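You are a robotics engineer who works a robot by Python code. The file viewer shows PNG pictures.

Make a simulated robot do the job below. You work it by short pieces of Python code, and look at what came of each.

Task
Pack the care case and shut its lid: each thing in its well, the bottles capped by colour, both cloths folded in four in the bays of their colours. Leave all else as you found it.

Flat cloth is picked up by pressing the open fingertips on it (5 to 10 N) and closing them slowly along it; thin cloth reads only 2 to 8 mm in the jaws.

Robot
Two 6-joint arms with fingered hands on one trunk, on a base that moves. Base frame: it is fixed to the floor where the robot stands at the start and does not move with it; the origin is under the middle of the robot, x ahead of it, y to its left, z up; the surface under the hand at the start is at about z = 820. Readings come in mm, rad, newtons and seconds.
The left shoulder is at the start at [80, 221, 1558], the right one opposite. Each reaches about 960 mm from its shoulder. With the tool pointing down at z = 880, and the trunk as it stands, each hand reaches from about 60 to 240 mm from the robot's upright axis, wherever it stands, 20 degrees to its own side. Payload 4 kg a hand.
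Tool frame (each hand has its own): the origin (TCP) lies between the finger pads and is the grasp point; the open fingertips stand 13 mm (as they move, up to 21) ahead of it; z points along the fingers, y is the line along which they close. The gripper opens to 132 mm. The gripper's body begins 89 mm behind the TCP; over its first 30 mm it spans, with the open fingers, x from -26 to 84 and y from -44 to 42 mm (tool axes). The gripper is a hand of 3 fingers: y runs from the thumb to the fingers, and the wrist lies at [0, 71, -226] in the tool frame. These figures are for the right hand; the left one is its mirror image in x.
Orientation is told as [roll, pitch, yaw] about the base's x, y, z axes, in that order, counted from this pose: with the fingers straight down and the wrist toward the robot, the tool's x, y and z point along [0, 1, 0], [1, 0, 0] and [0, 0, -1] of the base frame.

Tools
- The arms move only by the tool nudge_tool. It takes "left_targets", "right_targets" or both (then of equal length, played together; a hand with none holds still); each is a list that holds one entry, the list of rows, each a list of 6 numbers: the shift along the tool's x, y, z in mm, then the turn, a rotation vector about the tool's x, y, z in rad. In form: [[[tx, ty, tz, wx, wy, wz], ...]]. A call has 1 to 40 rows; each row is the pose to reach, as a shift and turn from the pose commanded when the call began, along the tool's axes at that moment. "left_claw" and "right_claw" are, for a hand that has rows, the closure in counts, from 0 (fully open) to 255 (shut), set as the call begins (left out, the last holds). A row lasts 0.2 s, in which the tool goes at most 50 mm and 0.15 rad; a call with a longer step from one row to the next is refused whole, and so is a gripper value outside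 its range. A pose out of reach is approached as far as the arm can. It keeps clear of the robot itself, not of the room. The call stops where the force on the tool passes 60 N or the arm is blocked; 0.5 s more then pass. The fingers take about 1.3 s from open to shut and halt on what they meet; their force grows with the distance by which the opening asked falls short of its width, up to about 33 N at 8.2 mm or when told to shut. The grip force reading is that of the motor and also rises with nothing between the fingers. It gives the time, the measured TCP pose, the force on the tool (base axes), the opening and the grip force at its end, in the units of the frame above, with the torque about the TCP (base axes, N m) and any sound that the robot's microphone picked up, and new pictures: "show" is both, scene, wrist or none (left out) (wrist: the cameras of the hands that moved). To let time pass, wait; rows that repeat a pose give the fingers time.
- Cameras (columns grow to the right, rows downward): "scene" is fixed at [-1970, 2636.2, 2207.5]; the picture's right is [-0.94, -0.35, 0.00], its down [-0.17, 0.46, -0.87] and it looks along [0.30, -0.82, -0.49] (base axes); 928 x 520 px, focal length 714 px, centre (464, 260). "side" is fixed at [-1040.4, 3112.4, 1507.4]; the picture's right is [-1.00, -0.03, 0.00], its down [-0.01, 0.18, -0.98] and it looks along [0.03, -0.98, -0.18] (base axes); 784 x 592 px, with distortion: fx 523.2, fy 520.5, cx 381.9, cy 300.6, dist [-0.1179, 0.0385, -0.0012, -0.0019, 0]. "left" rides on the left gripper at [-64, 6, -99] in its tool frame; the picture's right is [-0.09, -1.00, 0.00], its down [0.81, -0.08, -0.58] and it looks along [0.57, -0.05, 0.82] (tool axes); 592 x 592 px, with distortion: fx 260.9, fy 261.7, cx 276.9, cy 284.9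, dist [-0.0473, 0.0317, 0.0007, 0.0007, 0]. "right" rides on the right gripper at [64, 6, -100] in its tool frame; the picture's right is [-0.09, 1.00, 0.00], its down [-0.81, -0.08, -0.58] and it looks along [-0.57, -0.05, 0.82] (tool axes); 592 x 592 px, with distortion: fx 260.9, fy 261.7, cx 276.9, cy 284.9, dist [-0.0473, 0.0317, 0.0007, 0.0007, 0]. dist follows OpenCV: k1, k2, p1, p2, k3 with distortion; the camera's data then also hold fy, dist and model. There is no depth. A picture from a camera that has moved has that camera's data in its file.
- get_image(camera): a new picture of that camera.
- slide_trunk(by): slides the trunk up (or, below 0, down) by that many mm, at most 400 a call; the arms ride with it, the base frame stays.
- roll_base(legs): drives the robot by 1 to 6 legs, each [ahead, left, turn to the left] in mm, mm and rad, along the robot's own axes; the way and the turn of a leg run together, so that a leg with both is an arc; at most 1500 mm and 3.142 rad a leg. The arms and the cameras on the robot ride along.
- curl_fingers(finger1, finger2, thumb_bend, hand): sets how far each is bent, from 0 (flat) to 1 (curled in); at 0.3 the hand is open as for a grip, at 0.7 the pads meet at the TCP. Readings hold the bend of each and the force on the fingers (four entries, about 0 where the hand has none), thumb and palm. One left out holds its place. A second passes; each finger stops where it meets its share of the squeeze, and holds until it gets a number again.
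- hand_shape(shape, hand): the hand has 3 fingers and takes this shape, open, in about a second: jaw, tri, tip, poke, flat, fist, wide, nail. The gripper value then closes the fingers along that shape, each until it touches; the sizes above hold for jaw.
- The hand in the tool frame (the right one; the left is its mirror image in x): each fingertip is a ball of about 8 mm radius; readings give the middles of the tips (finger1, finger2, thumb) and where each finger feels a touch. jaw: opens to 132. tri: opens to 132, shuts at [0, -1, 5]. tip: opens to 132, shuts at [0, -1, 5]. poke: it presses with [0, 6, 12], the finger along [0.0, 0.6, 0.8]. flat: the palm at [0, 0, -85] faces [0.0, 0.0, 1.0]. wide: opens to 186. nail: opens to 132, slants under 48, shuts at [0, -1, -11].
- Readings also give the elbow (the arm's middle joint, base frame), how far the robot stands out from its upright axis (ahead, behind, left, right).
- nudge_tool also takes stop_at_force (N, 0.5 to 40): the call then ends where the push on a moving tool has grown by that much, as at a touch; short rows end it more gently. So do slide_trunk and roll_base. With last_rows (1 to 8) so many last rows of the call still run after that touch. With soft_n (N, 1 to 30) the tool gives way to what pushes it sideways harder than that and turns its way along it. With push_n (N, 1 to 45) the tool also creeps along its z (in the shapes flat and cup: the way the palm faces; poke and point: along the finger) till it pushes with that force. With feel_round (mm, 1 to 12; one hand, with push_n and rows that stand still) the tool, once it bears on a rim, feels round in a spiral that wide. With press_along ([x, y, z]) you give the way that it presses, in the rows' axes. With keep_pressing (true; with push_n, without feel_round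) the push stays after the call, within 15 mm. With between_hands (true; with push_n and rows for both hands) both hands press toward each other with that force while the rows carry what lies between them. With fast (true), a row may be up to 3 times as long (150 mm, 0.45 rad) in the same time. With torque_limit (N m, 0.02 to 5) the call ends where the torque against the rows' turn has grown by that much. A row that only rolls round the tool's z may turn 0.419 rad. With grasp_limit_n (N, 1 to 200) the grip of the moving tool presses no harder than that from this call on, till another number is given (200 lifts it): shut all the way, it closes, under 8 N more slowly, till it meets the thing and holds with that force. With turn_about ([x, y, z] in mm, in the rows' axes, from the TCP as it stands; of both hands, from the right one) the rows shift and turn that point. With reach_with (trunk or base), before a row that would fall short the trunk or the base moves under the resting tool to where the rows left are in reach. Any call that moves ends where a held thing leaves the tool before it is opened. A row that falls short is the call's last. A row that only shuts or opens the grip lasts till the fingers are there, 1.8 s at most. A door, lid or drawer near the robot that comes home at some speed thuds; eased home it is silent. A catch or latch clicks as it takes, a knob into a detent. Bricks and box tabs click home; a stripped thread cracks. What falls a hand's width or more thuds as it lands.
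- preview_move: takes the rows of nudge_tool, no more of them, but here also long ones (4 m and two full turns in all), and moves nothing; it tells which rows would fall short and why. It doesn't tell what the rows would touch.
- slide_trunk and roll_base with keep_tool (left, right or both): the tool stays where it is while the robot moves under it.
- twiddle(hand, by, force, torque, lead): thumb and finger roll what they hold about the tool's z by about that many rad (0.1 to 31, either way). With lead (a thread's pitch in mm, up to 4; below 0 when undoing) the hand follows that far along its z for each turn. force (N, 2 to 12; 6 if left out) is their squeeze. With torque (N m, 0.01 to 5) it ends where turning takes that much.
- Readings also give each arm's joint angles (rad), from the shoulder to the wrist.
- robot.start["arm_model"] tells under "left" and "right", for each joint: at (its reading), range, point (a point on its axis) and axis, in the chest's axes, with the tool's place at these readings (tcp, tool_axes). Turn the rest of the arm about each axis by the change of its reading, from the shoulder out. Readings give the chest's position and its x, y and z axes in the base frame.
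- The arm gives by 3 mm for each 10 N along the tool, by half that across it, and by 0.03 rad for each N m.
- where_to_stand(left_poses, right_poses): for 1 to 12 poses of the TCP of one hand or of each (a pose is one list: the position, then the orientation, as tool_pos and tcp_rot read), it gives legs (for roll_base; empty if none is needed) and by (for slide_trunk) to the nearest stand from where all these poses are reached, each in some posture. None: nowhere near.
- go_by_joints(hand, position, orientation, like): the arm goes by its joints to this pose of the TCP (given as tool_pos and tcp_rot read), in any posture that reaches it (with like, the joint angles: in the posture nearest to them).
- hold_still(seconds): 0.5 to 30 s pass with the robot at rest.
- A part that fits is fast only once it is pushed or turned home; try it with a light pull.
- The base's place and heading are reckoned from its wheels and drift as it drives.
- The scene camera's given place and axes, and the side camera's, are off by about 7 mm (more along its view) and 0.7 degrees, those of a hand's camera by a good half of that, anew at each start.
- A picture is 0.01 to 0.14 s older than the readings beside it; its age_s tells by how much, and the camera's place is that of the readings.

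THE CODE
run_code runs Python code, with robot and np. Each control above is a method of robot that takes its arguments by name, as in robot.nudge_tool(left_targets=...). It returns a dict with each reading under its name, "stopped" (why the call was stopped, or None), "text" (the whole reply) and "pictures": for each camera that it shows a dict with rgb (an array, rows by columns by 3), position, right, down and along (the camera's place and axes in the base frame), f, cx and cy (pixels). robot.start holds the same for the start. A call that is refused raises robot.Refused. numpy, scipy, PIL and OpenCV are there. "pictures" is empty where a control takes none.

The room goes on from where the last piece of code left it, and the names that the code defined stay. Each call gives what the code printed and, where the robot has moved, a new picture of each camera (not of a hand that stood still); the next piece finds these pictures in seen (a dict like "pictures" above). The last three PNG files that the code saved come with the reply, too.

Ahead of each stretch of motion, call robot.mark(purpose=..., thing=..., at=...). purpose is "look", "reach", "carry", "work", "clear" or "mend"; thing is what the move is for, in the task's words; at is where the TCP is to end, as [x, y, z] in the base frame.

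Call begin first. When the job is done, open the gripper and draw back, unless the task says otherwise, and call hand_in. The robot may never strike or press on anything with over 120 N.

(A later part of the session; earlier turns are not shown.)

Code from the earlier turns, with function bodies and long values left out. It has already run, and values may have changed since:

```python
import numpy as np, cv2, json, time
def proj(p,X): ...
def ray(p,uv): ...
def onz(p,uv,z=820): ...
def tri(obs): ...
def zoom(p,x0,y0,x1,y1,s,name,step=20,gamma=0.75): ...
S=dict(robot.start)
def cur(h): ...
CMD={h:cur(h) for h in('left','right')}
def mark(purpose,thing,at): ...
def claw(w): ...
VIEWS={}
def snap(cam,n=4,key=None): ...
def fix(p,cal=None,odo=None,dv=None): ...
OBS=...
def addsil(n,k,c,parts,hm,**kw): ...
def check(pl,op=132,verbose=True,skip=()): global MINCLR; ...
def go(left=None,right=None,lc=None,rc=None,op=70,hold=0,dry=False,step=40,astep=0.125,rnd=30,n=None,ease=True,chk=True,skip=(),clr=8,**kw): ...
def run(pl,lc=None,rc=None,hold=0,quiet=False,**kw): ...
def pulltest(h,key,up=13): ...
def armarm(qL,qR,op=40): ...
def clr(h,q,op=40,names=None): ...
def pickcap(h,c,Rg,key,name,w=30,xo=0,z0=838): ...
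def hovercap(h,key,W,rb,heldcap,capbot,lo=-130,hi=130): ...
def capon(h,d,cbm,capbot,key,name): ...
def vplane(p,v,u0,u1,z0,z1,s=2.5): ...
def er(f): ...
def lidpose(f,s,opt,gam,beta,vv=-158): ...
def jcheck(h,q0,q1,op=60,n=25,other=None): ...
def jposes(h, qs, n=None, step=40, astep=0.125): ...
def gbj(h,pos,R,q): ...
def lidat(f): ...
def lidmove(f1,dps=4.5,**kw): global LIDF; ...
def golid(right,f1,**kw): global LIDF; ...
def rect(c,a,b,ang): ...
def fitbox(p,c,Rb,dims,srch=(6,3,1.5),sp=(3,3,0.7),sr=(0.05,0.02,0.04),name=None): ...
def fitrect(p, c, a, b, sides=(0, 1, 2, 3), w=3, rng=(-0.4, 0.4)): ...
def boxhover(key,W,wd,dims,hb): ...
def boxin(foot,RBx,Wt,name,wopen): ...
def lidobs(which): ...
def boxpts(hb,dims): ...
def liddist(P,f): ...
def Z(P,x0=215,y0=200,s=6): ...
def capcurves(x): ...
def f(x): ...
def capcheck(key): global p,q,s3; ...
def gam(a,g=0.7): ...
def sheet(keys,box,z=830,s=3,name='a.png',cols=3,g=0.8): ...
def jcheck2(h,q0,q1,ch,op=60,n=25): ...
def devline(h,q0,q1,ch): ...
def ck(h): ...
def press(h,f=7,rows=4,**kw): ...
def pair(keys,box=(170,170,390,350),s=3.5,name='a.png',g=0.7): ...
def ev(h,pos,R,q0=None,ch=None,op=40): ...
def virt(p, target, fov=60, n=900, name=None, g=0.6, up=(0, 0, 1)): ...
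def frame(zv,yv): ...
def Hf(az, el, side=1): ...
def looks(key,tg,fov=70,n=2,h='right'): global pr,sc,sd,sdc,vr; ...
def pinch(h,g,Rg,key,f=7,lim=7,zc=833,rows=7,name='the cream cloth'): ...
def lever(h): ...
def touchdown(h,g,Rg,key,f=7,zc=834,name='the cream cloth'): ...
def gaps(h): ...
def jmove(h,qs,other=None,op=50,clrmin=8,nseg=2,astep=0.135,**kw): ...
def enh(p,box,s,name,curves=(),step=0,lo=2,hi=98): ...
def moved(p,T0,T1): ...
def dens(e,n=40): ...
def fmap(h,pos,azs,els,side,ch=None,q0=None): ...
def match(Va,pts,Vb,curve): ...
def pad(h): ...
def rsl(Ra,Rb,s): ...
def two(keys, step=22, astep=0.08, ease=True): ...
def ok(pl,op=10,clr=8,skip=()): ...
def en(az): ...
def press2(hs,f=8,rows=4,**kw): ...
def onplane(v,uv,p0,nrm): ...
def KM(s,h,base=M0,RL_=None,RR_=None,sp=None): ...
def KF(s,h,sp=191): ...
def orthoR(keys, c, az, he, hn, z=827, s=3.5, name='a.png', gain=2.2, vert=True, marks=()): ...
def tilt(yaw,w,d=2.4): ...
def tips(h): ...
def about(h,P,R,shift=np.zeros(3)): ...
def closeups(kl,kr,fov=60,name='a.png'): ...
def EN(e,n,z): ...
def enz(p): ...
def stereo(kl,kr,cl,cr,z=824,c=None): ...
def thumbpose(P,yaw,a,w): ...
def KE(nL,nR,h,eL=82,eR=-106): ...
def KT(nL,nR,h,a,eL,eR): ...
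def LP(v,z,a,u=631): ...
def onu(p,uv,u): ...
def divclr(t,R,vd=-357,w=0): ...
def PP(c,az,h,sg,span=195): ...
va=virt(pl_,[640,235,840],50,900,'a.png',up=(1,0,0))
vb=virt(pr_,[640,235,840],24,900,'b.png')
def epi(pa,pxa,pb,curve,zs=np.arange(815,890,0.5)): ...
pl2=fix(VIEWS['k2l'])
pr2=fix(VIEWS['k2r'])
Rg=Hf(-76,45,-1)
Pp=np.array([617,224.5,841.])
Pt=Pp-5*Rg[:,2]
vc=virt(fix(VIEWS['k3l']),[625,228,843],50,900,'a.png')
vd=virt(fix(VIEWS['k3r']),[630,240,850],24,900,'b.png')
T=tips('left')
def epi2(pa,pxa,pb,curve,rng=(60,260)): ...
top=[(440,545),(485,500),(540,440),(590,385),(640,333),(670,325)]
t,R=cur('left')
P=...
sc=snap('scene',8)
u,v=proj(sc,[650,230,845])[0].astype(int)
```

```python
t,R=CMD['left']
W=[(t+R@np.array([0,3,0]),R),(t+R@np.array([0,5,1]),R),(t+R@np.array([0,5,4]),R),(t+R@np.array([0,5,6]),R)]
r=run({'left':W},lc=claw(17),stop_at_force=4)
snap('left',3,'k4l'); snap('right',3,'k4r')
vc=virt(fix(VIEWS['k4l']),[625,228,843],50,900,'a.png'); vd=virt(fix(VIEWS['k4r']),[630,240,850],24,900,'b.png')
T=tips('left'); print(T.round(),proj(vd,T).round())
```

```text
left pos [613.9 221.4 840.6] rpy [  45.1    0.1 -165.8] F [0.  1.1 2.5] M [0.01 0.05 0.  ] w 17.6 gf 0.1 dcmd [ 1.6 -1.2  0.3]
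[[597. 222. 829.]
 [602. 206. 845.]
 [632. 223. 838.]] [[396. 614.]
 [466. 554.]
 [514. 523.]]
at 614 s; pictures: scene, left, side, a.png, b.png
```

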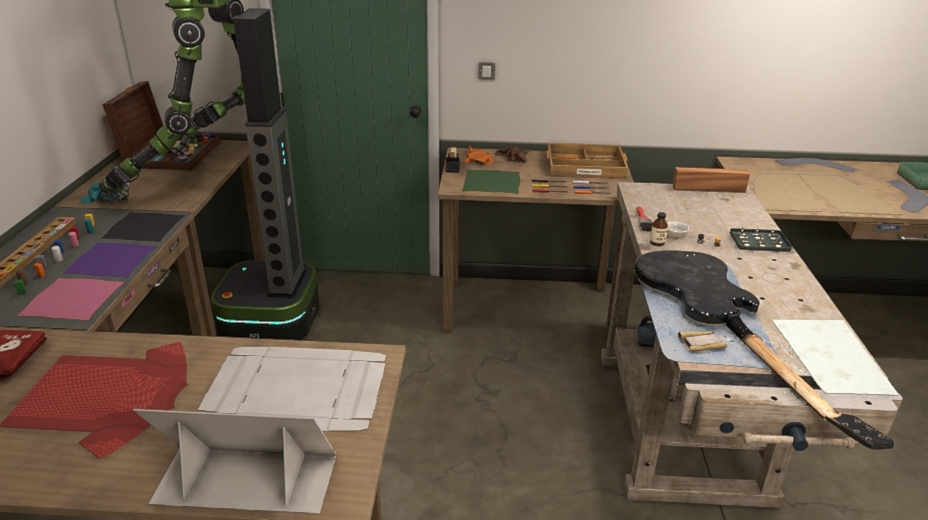

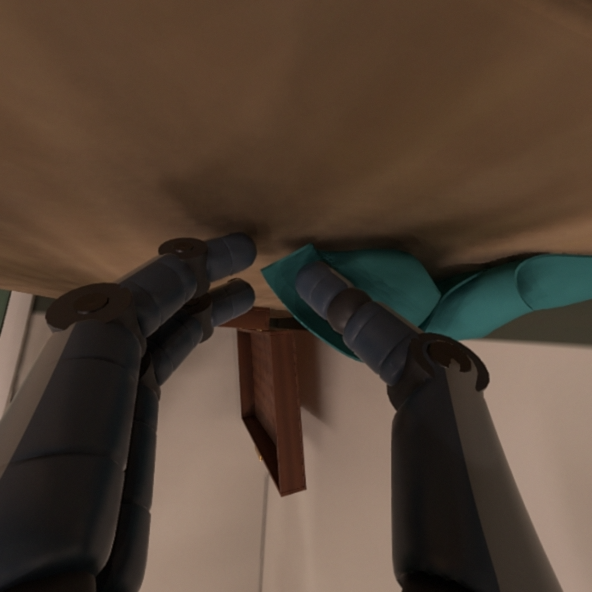

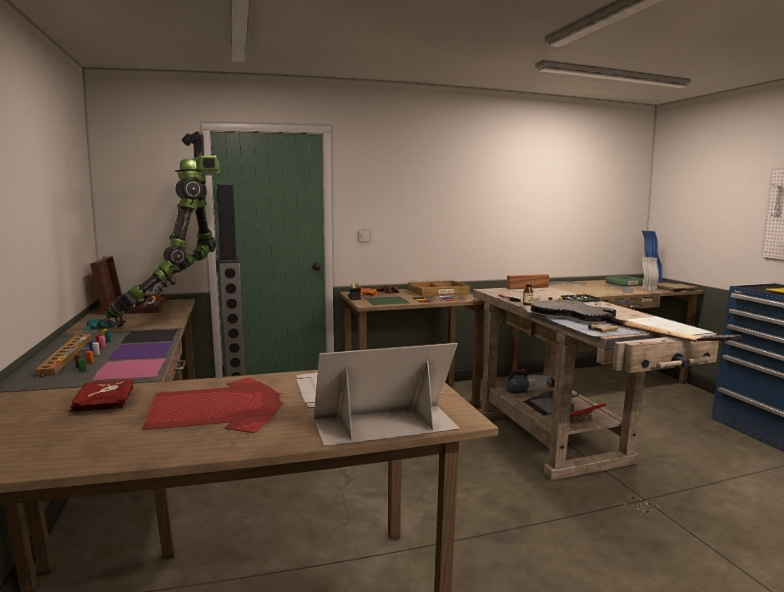

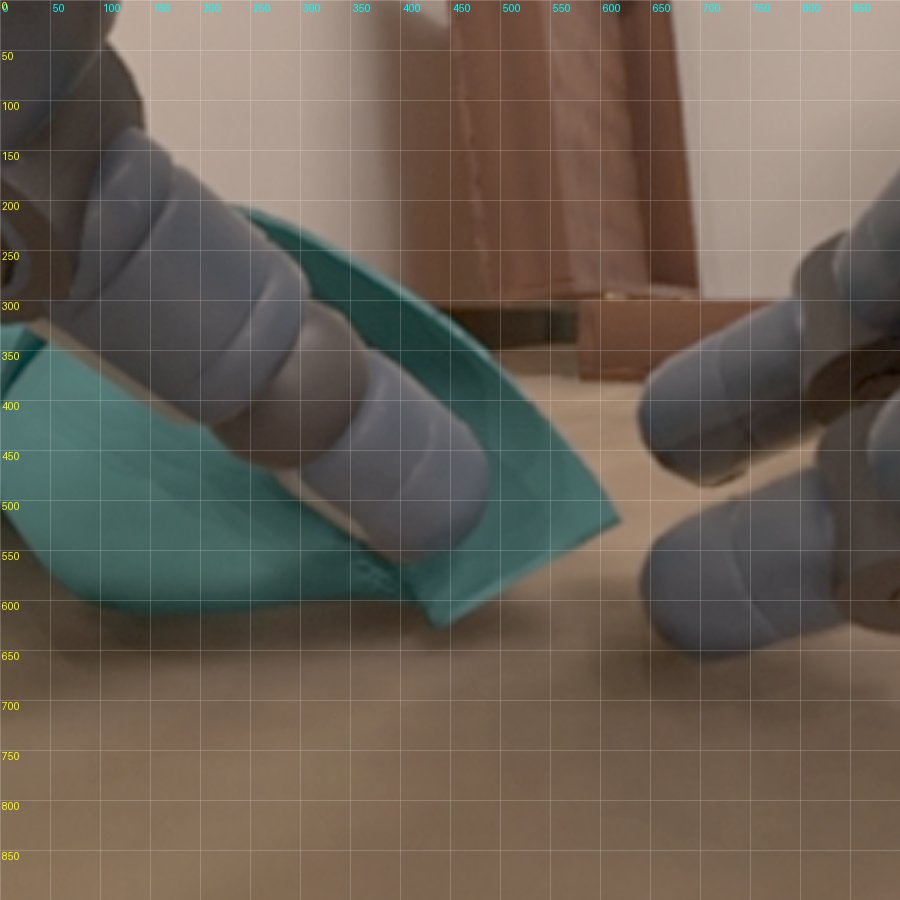

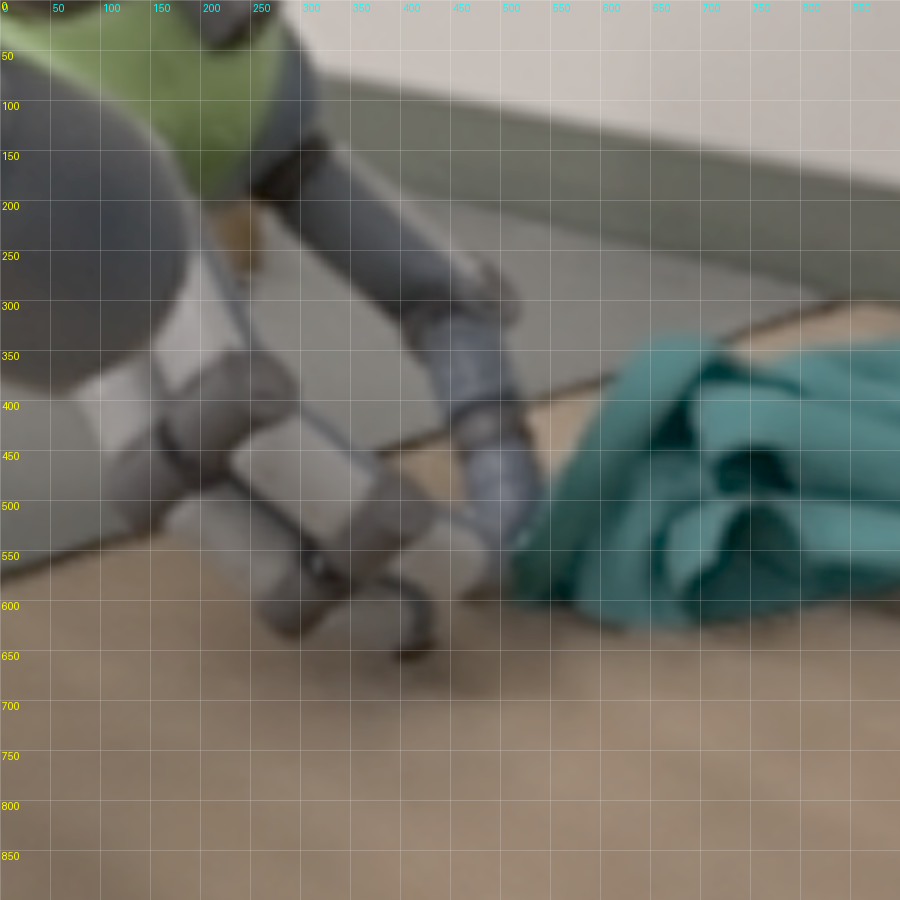

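```python
t,R=cur('left')
top=[(500,598),(512,565),(540,510),(570,455),(600,405),(640,345),(680,335)]
for px in [(620,521),(560,440),(500,360),(420,295),(330,240),(240,207)]:
    P,d,uv=epi2(vc,px,vd,top); print(px,P,d,uv,'tool',(R.T@(P-t)).round())
print(onz(vc,(440,626),822))
fmap('left',[617,222,843],[-70,-60,-50,-45,-40,-30],[38,42,46,50],-1)
print(ev('left',[617,222,843],Hf(-50,42,-1)))
```

```text
(620, 521) [611.2 206.9 832. ] 3.7 [498. 601.] tool [ 3.  6. 16.]
(560, 440) [618.9 207.6 841.8] 0.1 [523. 544.] tool [11. -1.  9.]
(500, 360) [626.9 207.7 851.6] 1.2 [551. 487.] tool [19. -9.  4.]
(420, 295) [637.3 209.2 859.7] 0.3 [582. 435.] tool [ 26. -20.  -1.]
(330, 240) [648.9 211.7 866.7] 0.8 [613. 386.] tool [ 31. -32.  -6.]
(240, 207) [660.2 215.2 871. ] 0.8 [637. 350.] tool [ 34. -43.  -9.]
[627.54 225.02 822.  ]
left [617, 222, 843]
 el 38  -70:0.67*  -60:0.70*  -50:0.69*  -45:0.73*  -40:0.85*  -30: --  
 el 42  -70:0.68*  -60:0.58*  -50:0.50*  -45:0.46*  -40:0.41*  -30:0.36*
 el 46  -70:0.58*  -60:0.45*  -50:0.24*  -45:0.04*  -40: --    -30:0.77*
 el 50  -70:0.48*  -60:0.29*  -50: --    -45: --    -40: --    -30: --  
(array([ 0.37, -0.01,  0.  ,  1.04,  1.48, -0.34,  2.5 ]), np.float64(3.984186713209866e-05), np.float64(0.5), {'bench': 3, 'cloth2': -9, 'table2': 20})
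at 614 s; pictures: none, as the robot has not moved
```

```python
t,R=CMD['left']
mark('mend','teal polishing cloth',t+R@np.array([0,1,-17]))
W=[(t+R@np.array([0,0,-5]),R),(t+R@np.array([0,1,-11]),R),(t+R@np.array([-1,1,-17]),R)]
r=run({'left':W})
snap('left',3,'k5l'); snap('right',3,'k5r')
vc=virt(fix(VIEWS['k5l']),[625,228,843],50,900,'a.png'); vd=virt(fix(VIEWS['k5r']),[630,240,850],24,900,'b.png')
T=tips('left'); print(T.round(),proj(vd,T).round())
```

```text
left pos [609.5 233.5 851.8] rpy [  45.1    0.2 -165.8] F [-0.   0.3  0.1] M [-0.02 -0.02 -0.01] w 17.6 gf 0.1 dcmd [ 1.3 -1.2  0.2]
[[592. 234. 839.]
 [597. 218. 856.]
 [628. 235. 849.]] [[330. 555.]
 [406. 489.]
 [458. 463.]]
at 615 s; pictures: scene, left, side, a.png, b.png
```

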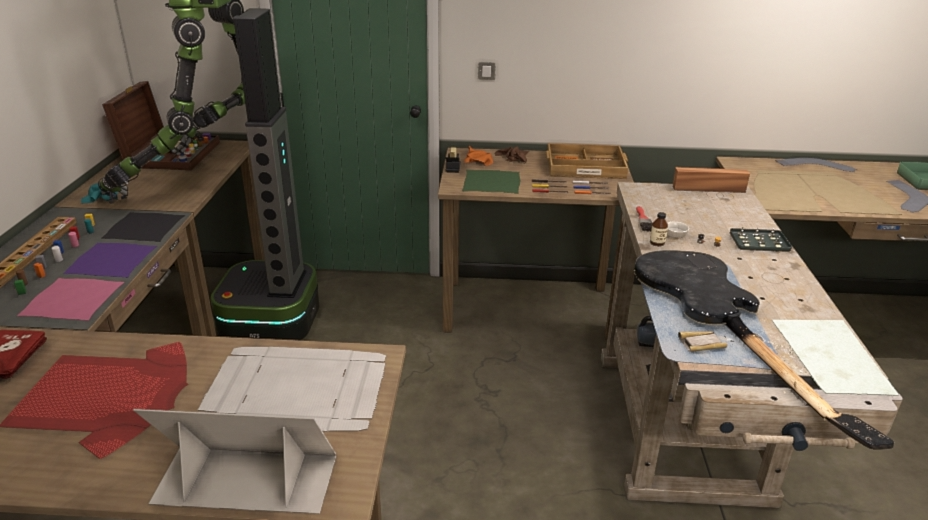

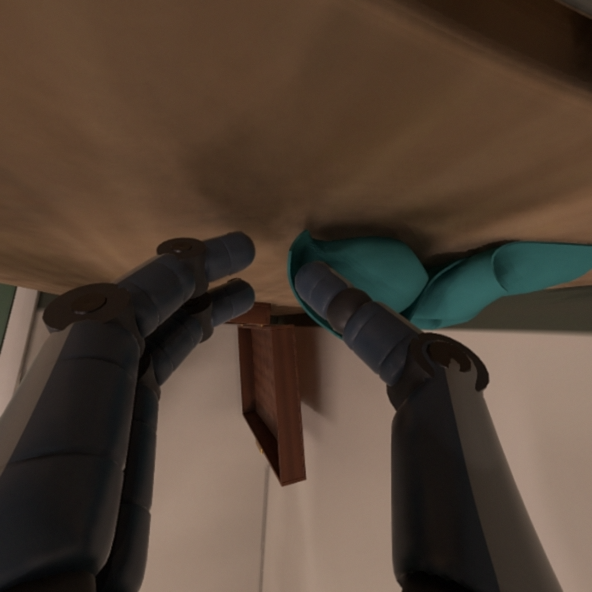

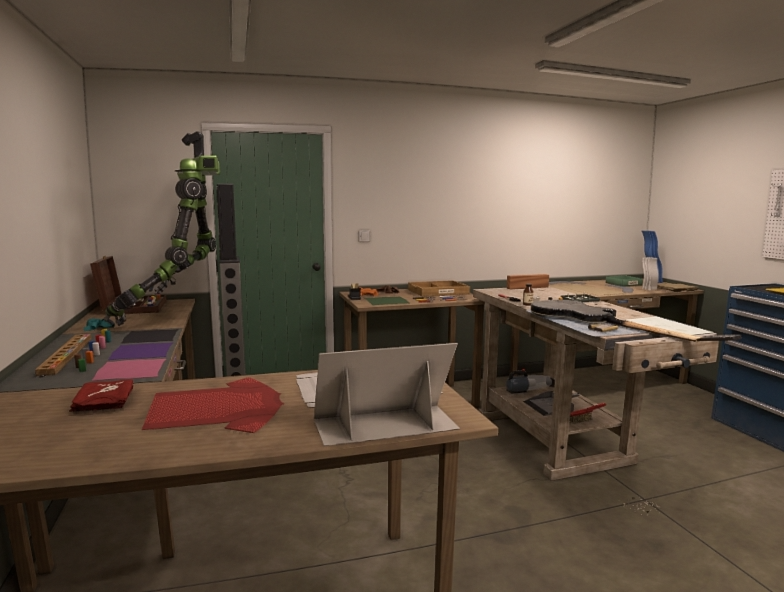

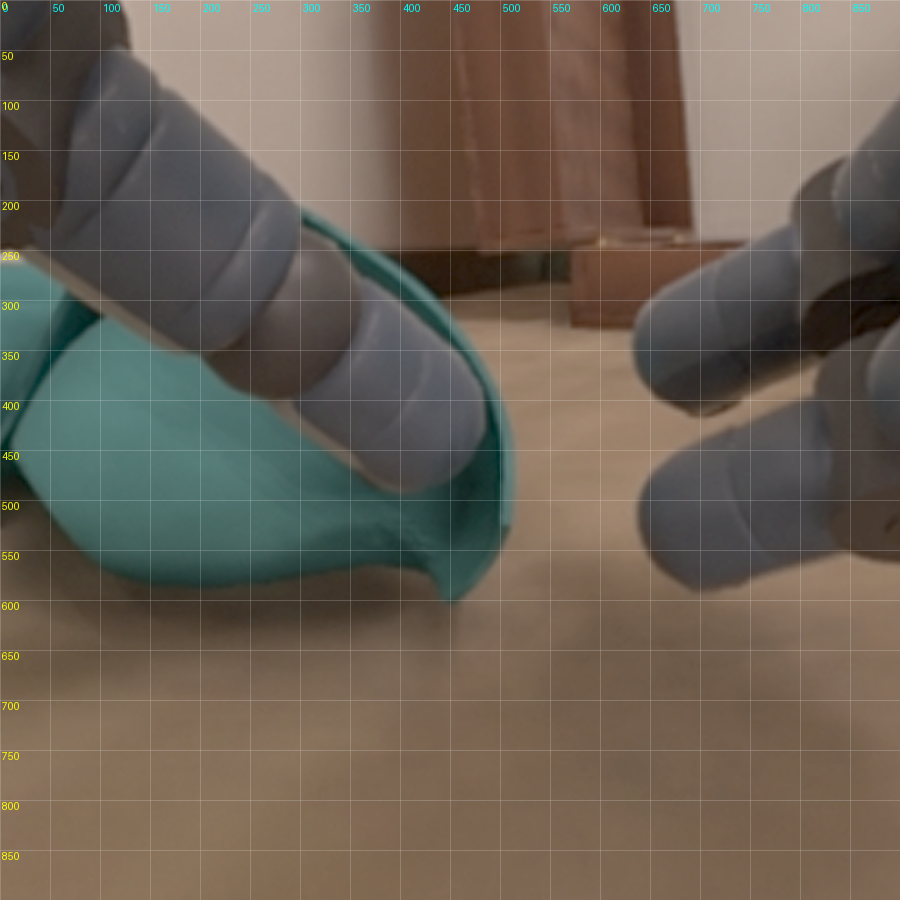

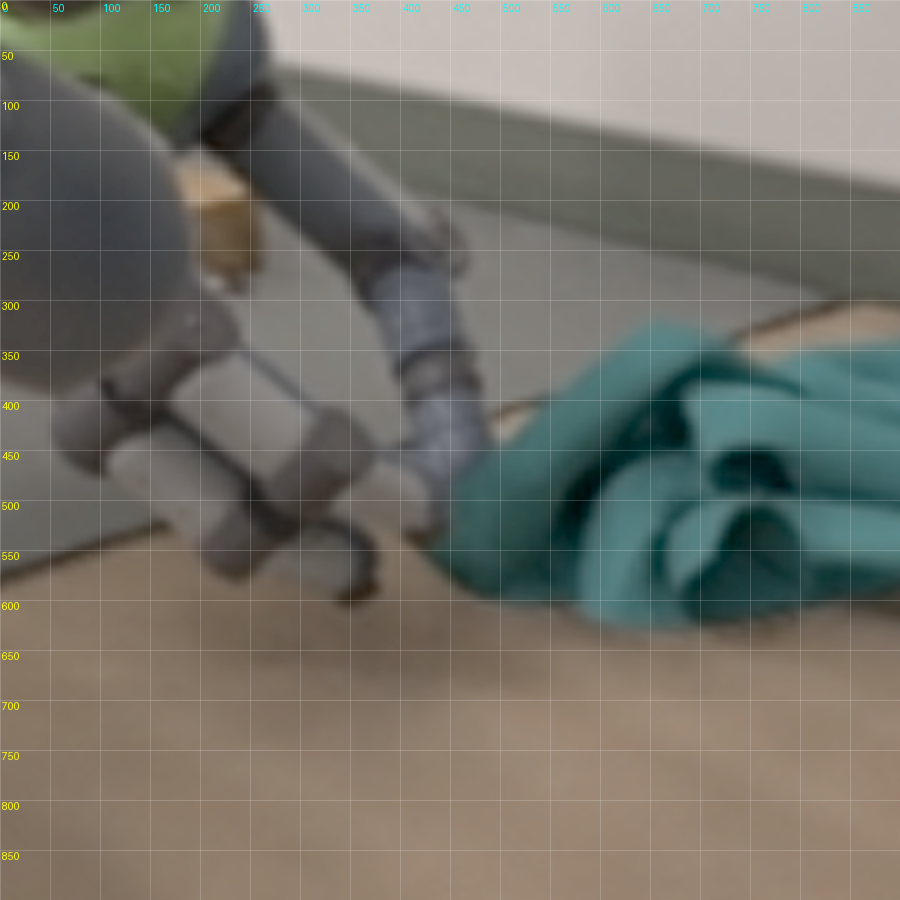

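```python
t,R=CMD['left']; y=R[:,1]
mark('reach','teal polishing cloth',t+[7,-1,-11])
W=[(t+np.array([3,1,-2.]),R),(t+np.array([5,0,-6.]),R),(t+np.array([6.5,-1,-10.5]),R),(t+np.array([6.5,-1.5,-11.]),R)]
r=run({'left':W},lc=claw(11))
snap('left',3,'k6l'); snap('right',3,'k6r')
vc=virt(fix(VIEWS['k6l']),[625,228,843],50,900,'a.png'); vd=virt(fix(VIEWS['k6r']),[630,240,850],24,900,'b.png')
T=tips('left'); print(T.round(),proj(vd,T).round())
```

```text
left pos [615.4 230.8 841.6] rpy [  45.1    0.1 -165.8] F [-0.1 -0.9  2.3] M [0.03 0.01 0.01] w 10.5 gf 0.1 dcmd [ 0.6 -2.4  1. ]
[[601. 233. 830.]
 [605. 216. 847.]
 [630. 232. 839.]] [[372. 586.]
 [445. 526.]
 [479. 509.]]
at 616 s; pictures: scene, left, side, a.png, b.png
```

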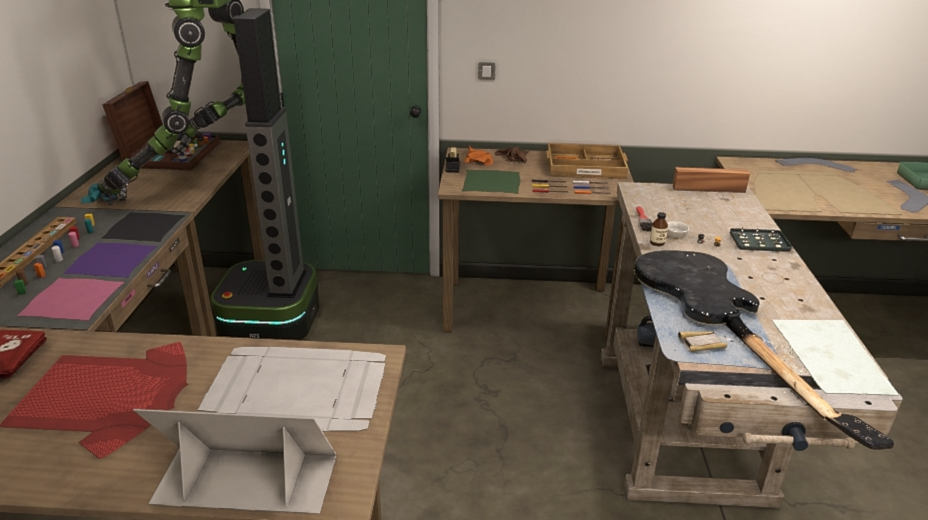

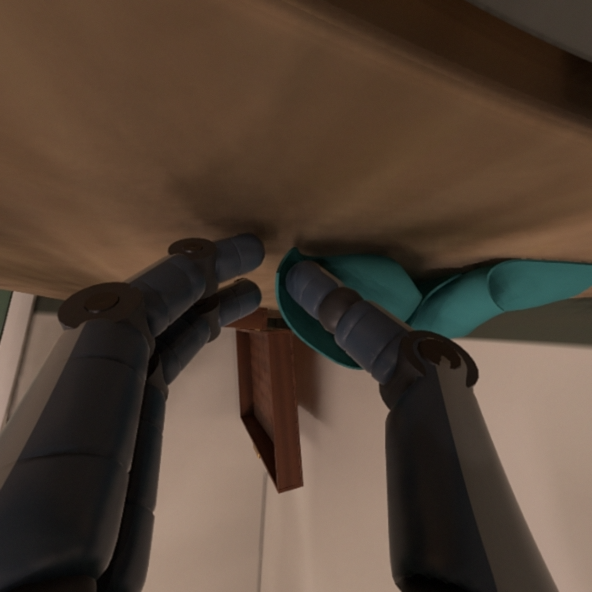

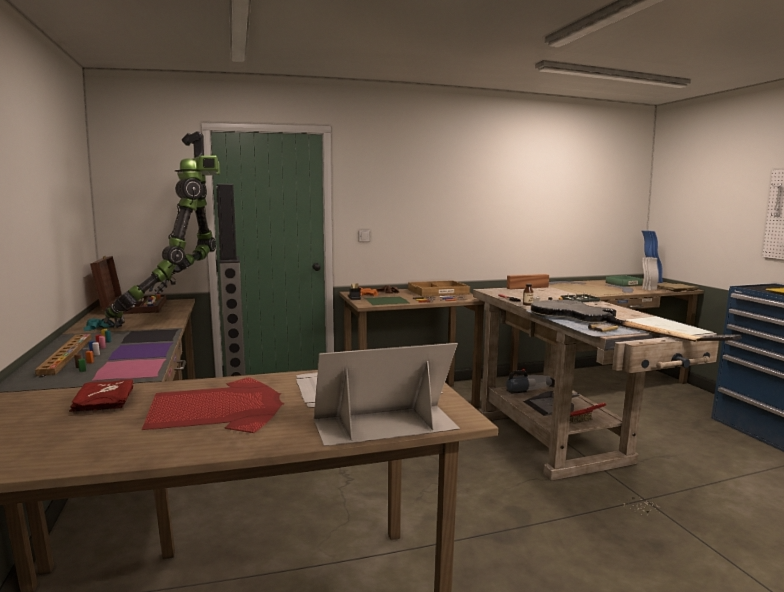

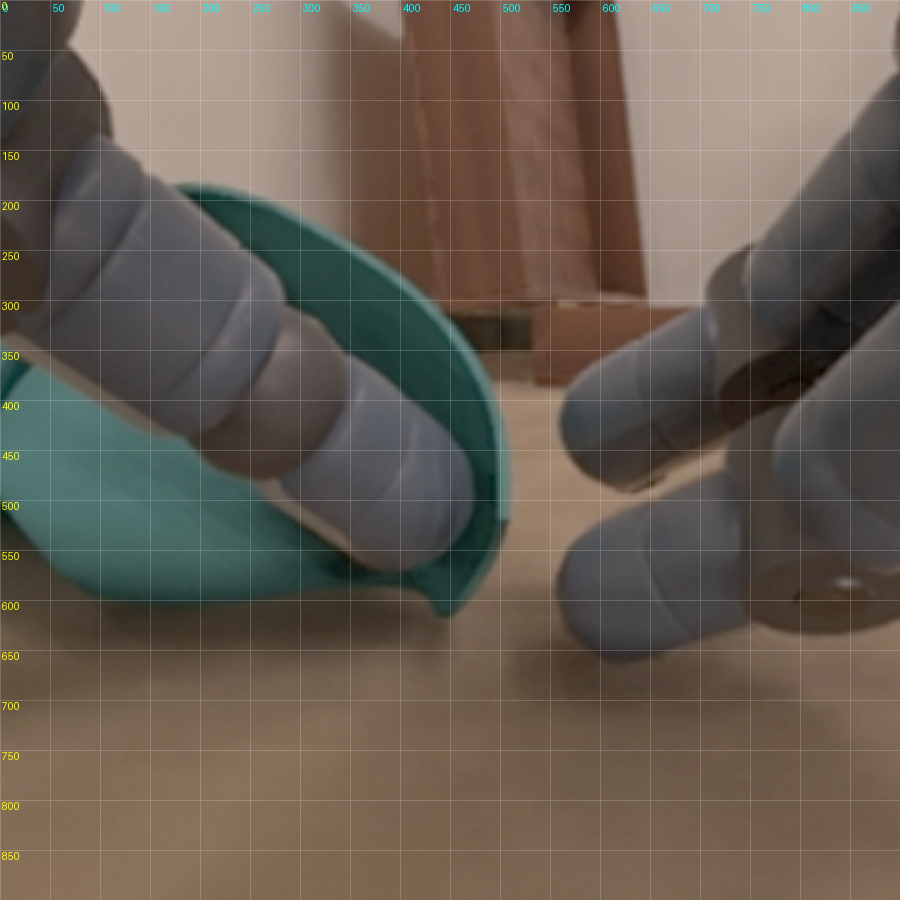

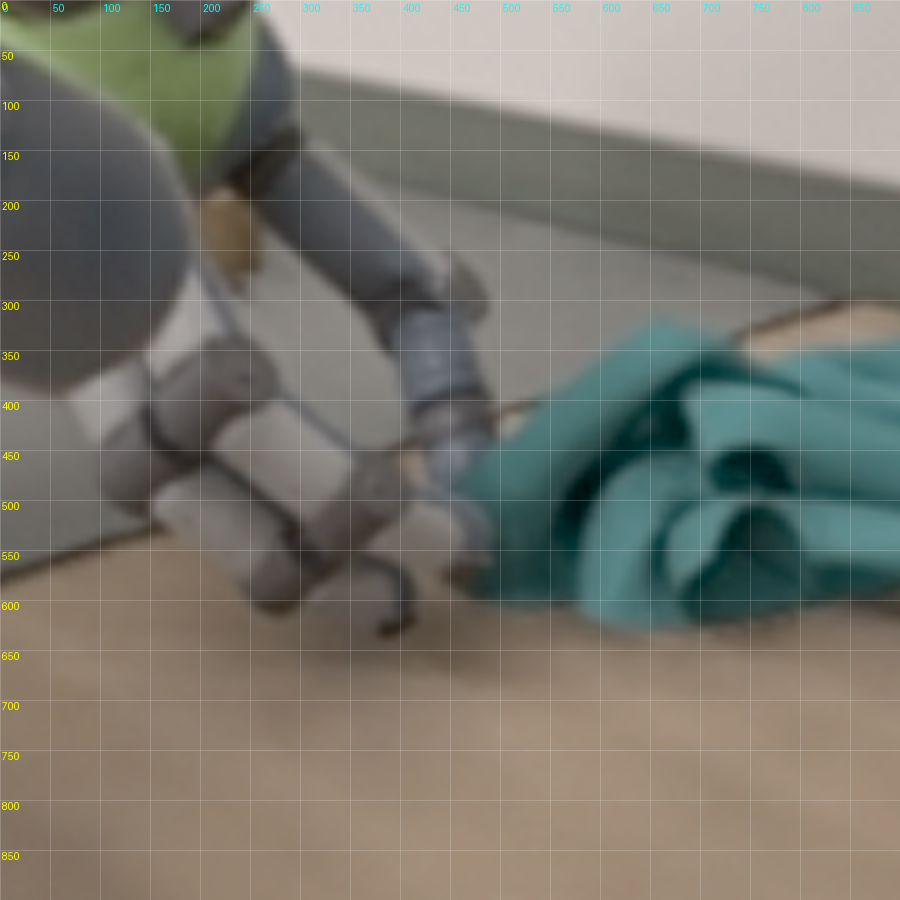

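```python
t,R=CMD['left']
mark('reach','teal polishing cloth',t+[3,-1,1])
W=[(t+np.array([2,-0.5,0.5]),R)]+[(t+np.array([3,-1,0.8]),R)]*7
r=run({'left':W},lc=255,grasp_limit_n=7); print(gaps('left'),S['left_fingertips'],S['left_finger forces'],S['left_touch'])
snap('left',3,'k7l'); vc=virt(fix(VIEWS['k7l']),[625,228,843],50,900,'a.png')
t,R=CMD['left']; mark('work','teal polishing cloth',t+[-6,10,26])
r=run({'left':[(t+np.array([-6,10,26.])*f,R) for f in(0.12,0.3,0.55,0.8,1)]}); print(gaps('left'))
snap('left',3,'k8l'); snap('right',3,'k8r')
vc=virt(fix(VIEWS['k8l']),pad('left'),50,900,'b.png'); vd=virt(fix(VIEWS['k8r']),[630,240,860],24,900,'c.png')
```

```text
left pos [618.2 229.7 842.5] rpy [  45.1    0.1 -165.8] F [-0.2 -1.2  2.2] M [0.   0.04 0.03] w 0.4 gf 7.2 dcmd [ 0.4 -2.5  1.1]
[10.1  8.7] [[-12.3, 5.5, 6.2], [12.5, 4.1, 6.1], [-0.2, -4.6, 5.8]] [2.1, 0.1, 0.0, 0.0, 0.0, 0.1] [[-14.2, 3.7, 14.2], None, None]
left pos [612.  241.3 867.9] rpy [  45.1    0.2 -165.8] F [0.6 0.3 0.4] M [-0.01  0.    0.04] w 0.4 gf 2.7 dcmd [ 0.2 -0.9  0.5]
[11.1  9.7]
at 620 s; pictures: scene, left, side, a.png, b.png, c.png
```

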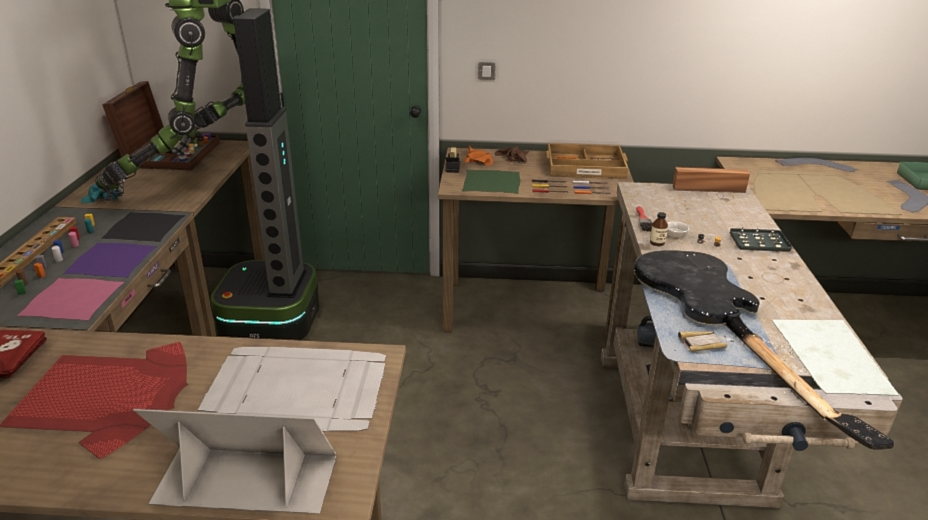

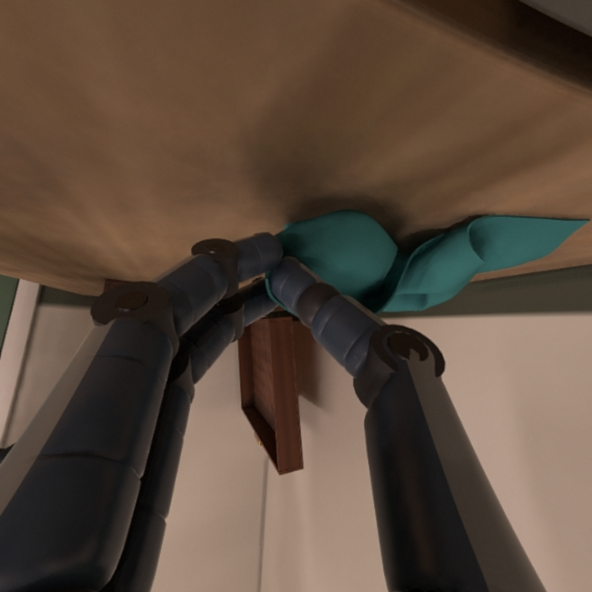

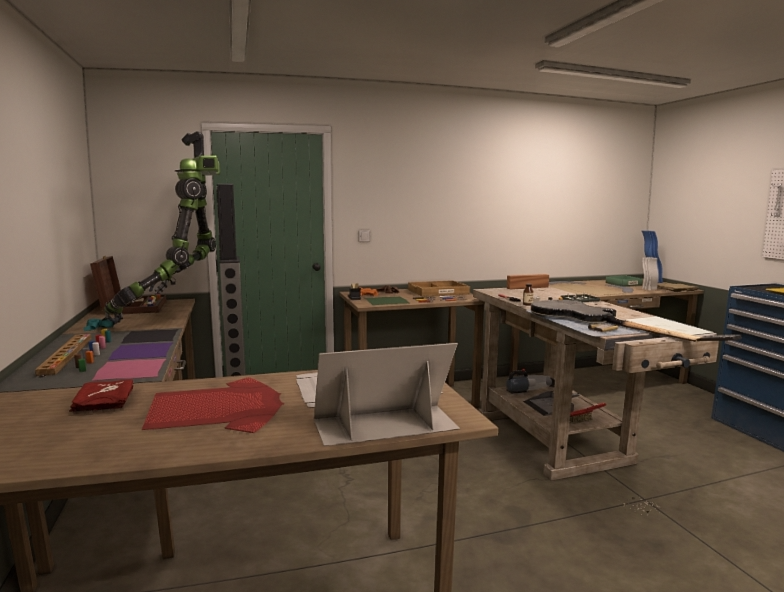

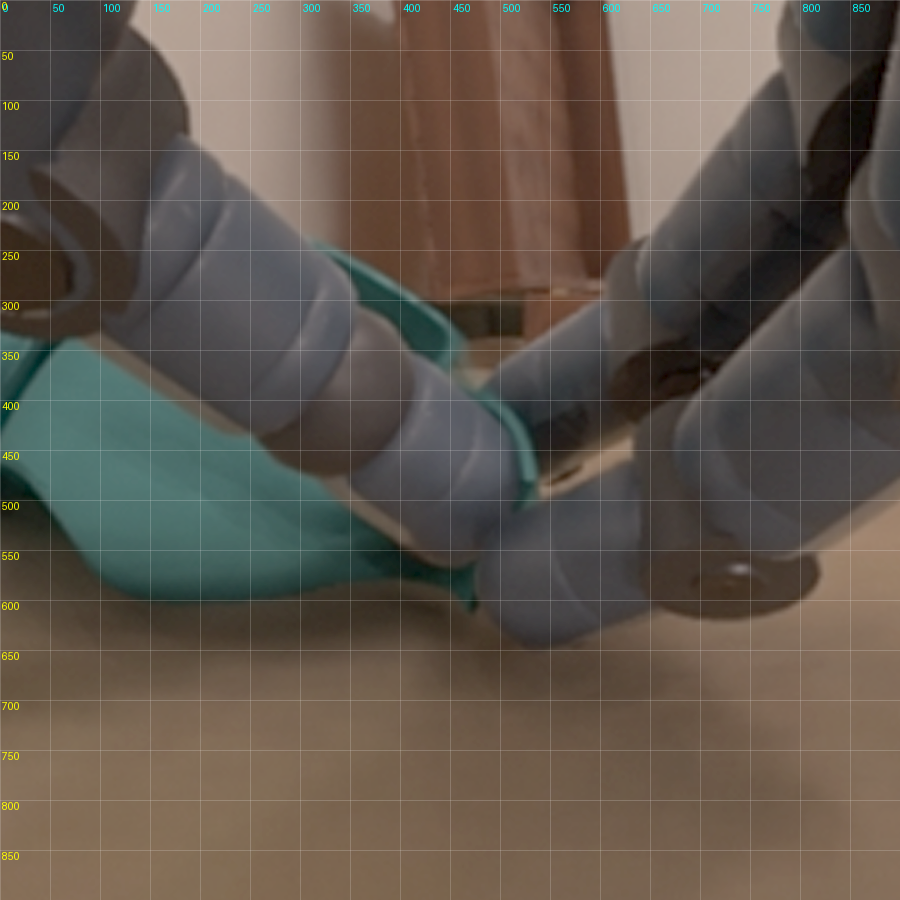

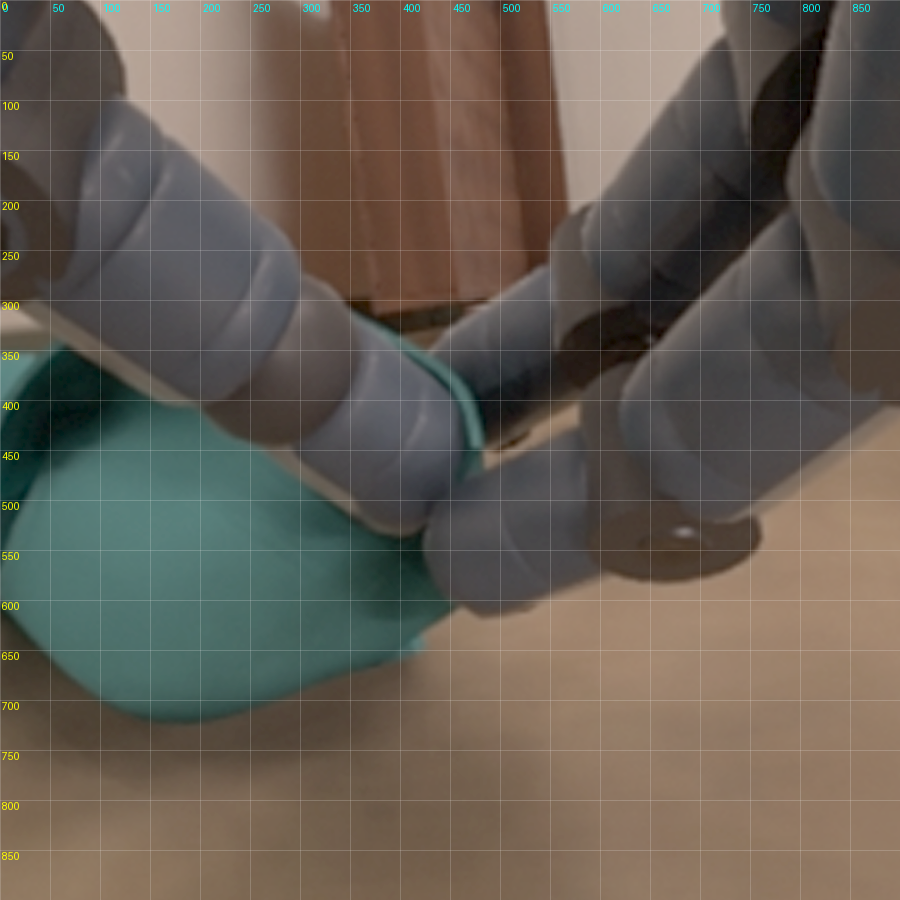

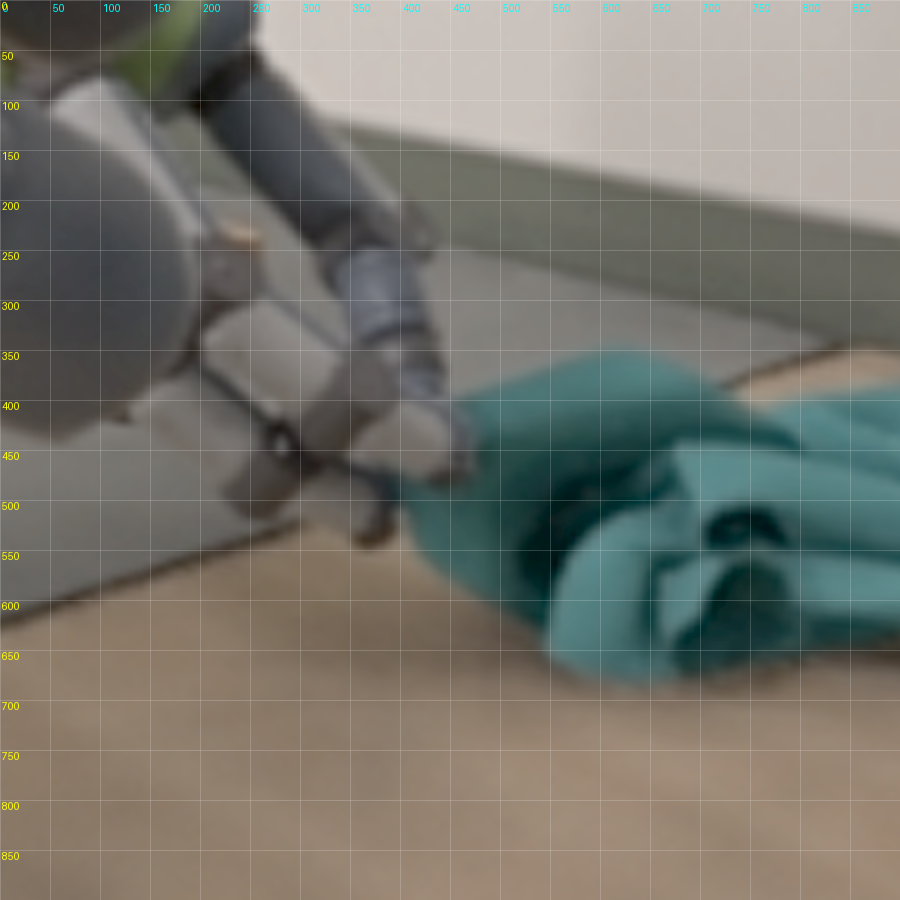

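```python
fmap('left',[520,120,1180],[-160,-150,-140,-130,-120,-110,-100],[35,45,55,65,75,90],-1)
del OBS['cloth2']
mark('work','teal polishing cloth',[560,175,1040])
r=go(left=[(np.array([608,235,920.]),Hf(-85,47,-1)),(np.array([575,190,1030.]),Hf(-110,52,-1))],op=10,step=16,rnd=30,clr=5)
print(gaps('left'))
snap('left',2,'k9l'); snap('right',2,'k9r')
vd=virt(fix(VIEWS['k9r']),[600,200,930],50,900,'a.png')
```

```text
left [520, 120, 1180]
 el 35 -160: --   -150: --   -140:0.03  -130: --   -120: --   -110: --   -100: --  
 el 45 -160: --   -150: --   -140:0.04  -130:0.04  -120: --   -110: --   -100: --  
 el 55 -160: --   -150: --   -140:0.06  -130:0.09  -120: --   -110: --   -100: --  
 el 65 -160: --   -150:0.00  -140:0.09  -130:0.14  -120:0.04  -110: --   -100: --  
 el 75 -160: --   -150:0.05  -140:0.13  -130:0.21  -120:0.08  -110: --   -100: --  
 el 90 -160:0.09  -150:0.17  -140:0.23  -130:0.21  -120:0.14  -110: --   -100: --  
left 14 rows; ikerr 0.000 margin 0.33 dq 0.07 qend [ 0.37  0.09  1.59  0.9  -1.46  2.67] {'bench': (36, 'fing', 0)}
left pos [ 576.   187.6 1029.7] rpy [ 38.1   0.  160.1] F [-0.1 -0.4  0. ] M [-0.    0.03  0.03] w 0.4 gf 2.9 dcmd [ 1.  -2.4 -0.3]
[11.1  9.7]
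at 623 s; pictures: scene, left, side, a.png
```

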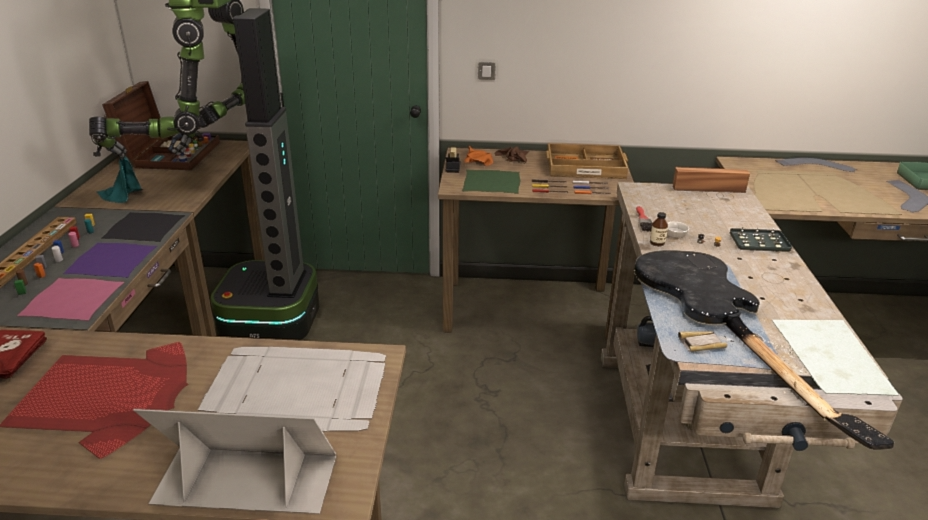

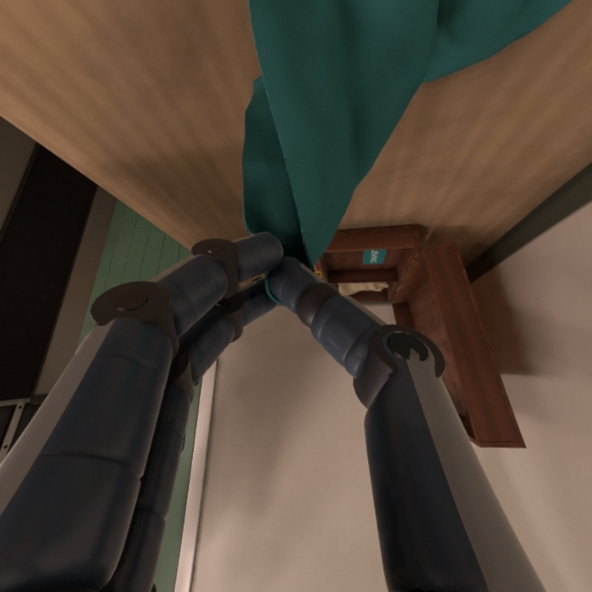

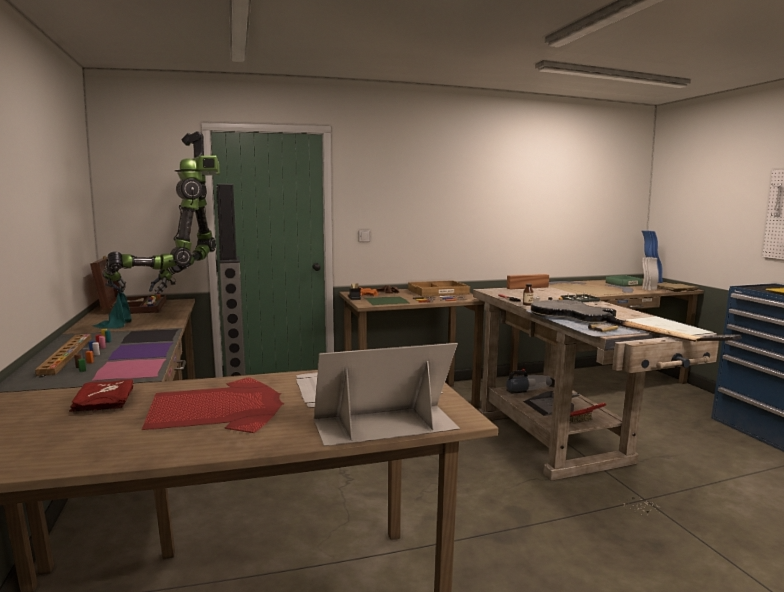

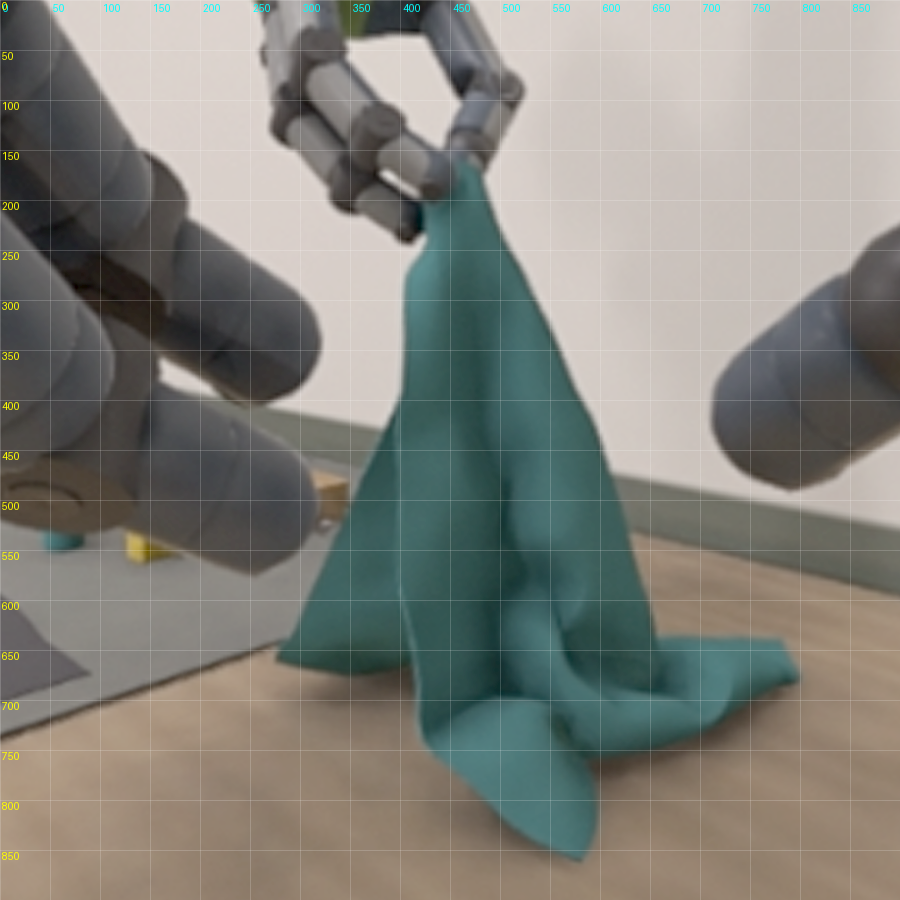

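```python
mark('work','teal polishing cloth',[540,140,1175])
r=go(left=[(np.array([540,140,1175.]),Hf(-130,72,-1))],op=10,step=17,rnd=30,clr=5,hold=3)
print(gaps('left'))
snap('left',2,'l1l'); looks('l1',[540,140,1010],55)
```

```text
left 12 rows; ikerr 0.000 margin 0.19 dq 0.06 qend [ 0.12  0.09  2.14  0.71 -1.81  2.77] {}
left pos [ 540.4  137.9 1174.3] rpy [ 18.2  -0.1 140.1] F [ 0.3  0.1 -0.2] M [-0.04  0.03  0.01] w 0.4 gf 3.0 dcmd [ 0.4 -2.1 -0.7]
[11.1  9.7]
at 627 s; pictures: scene, left, side, a.png, b.png
```

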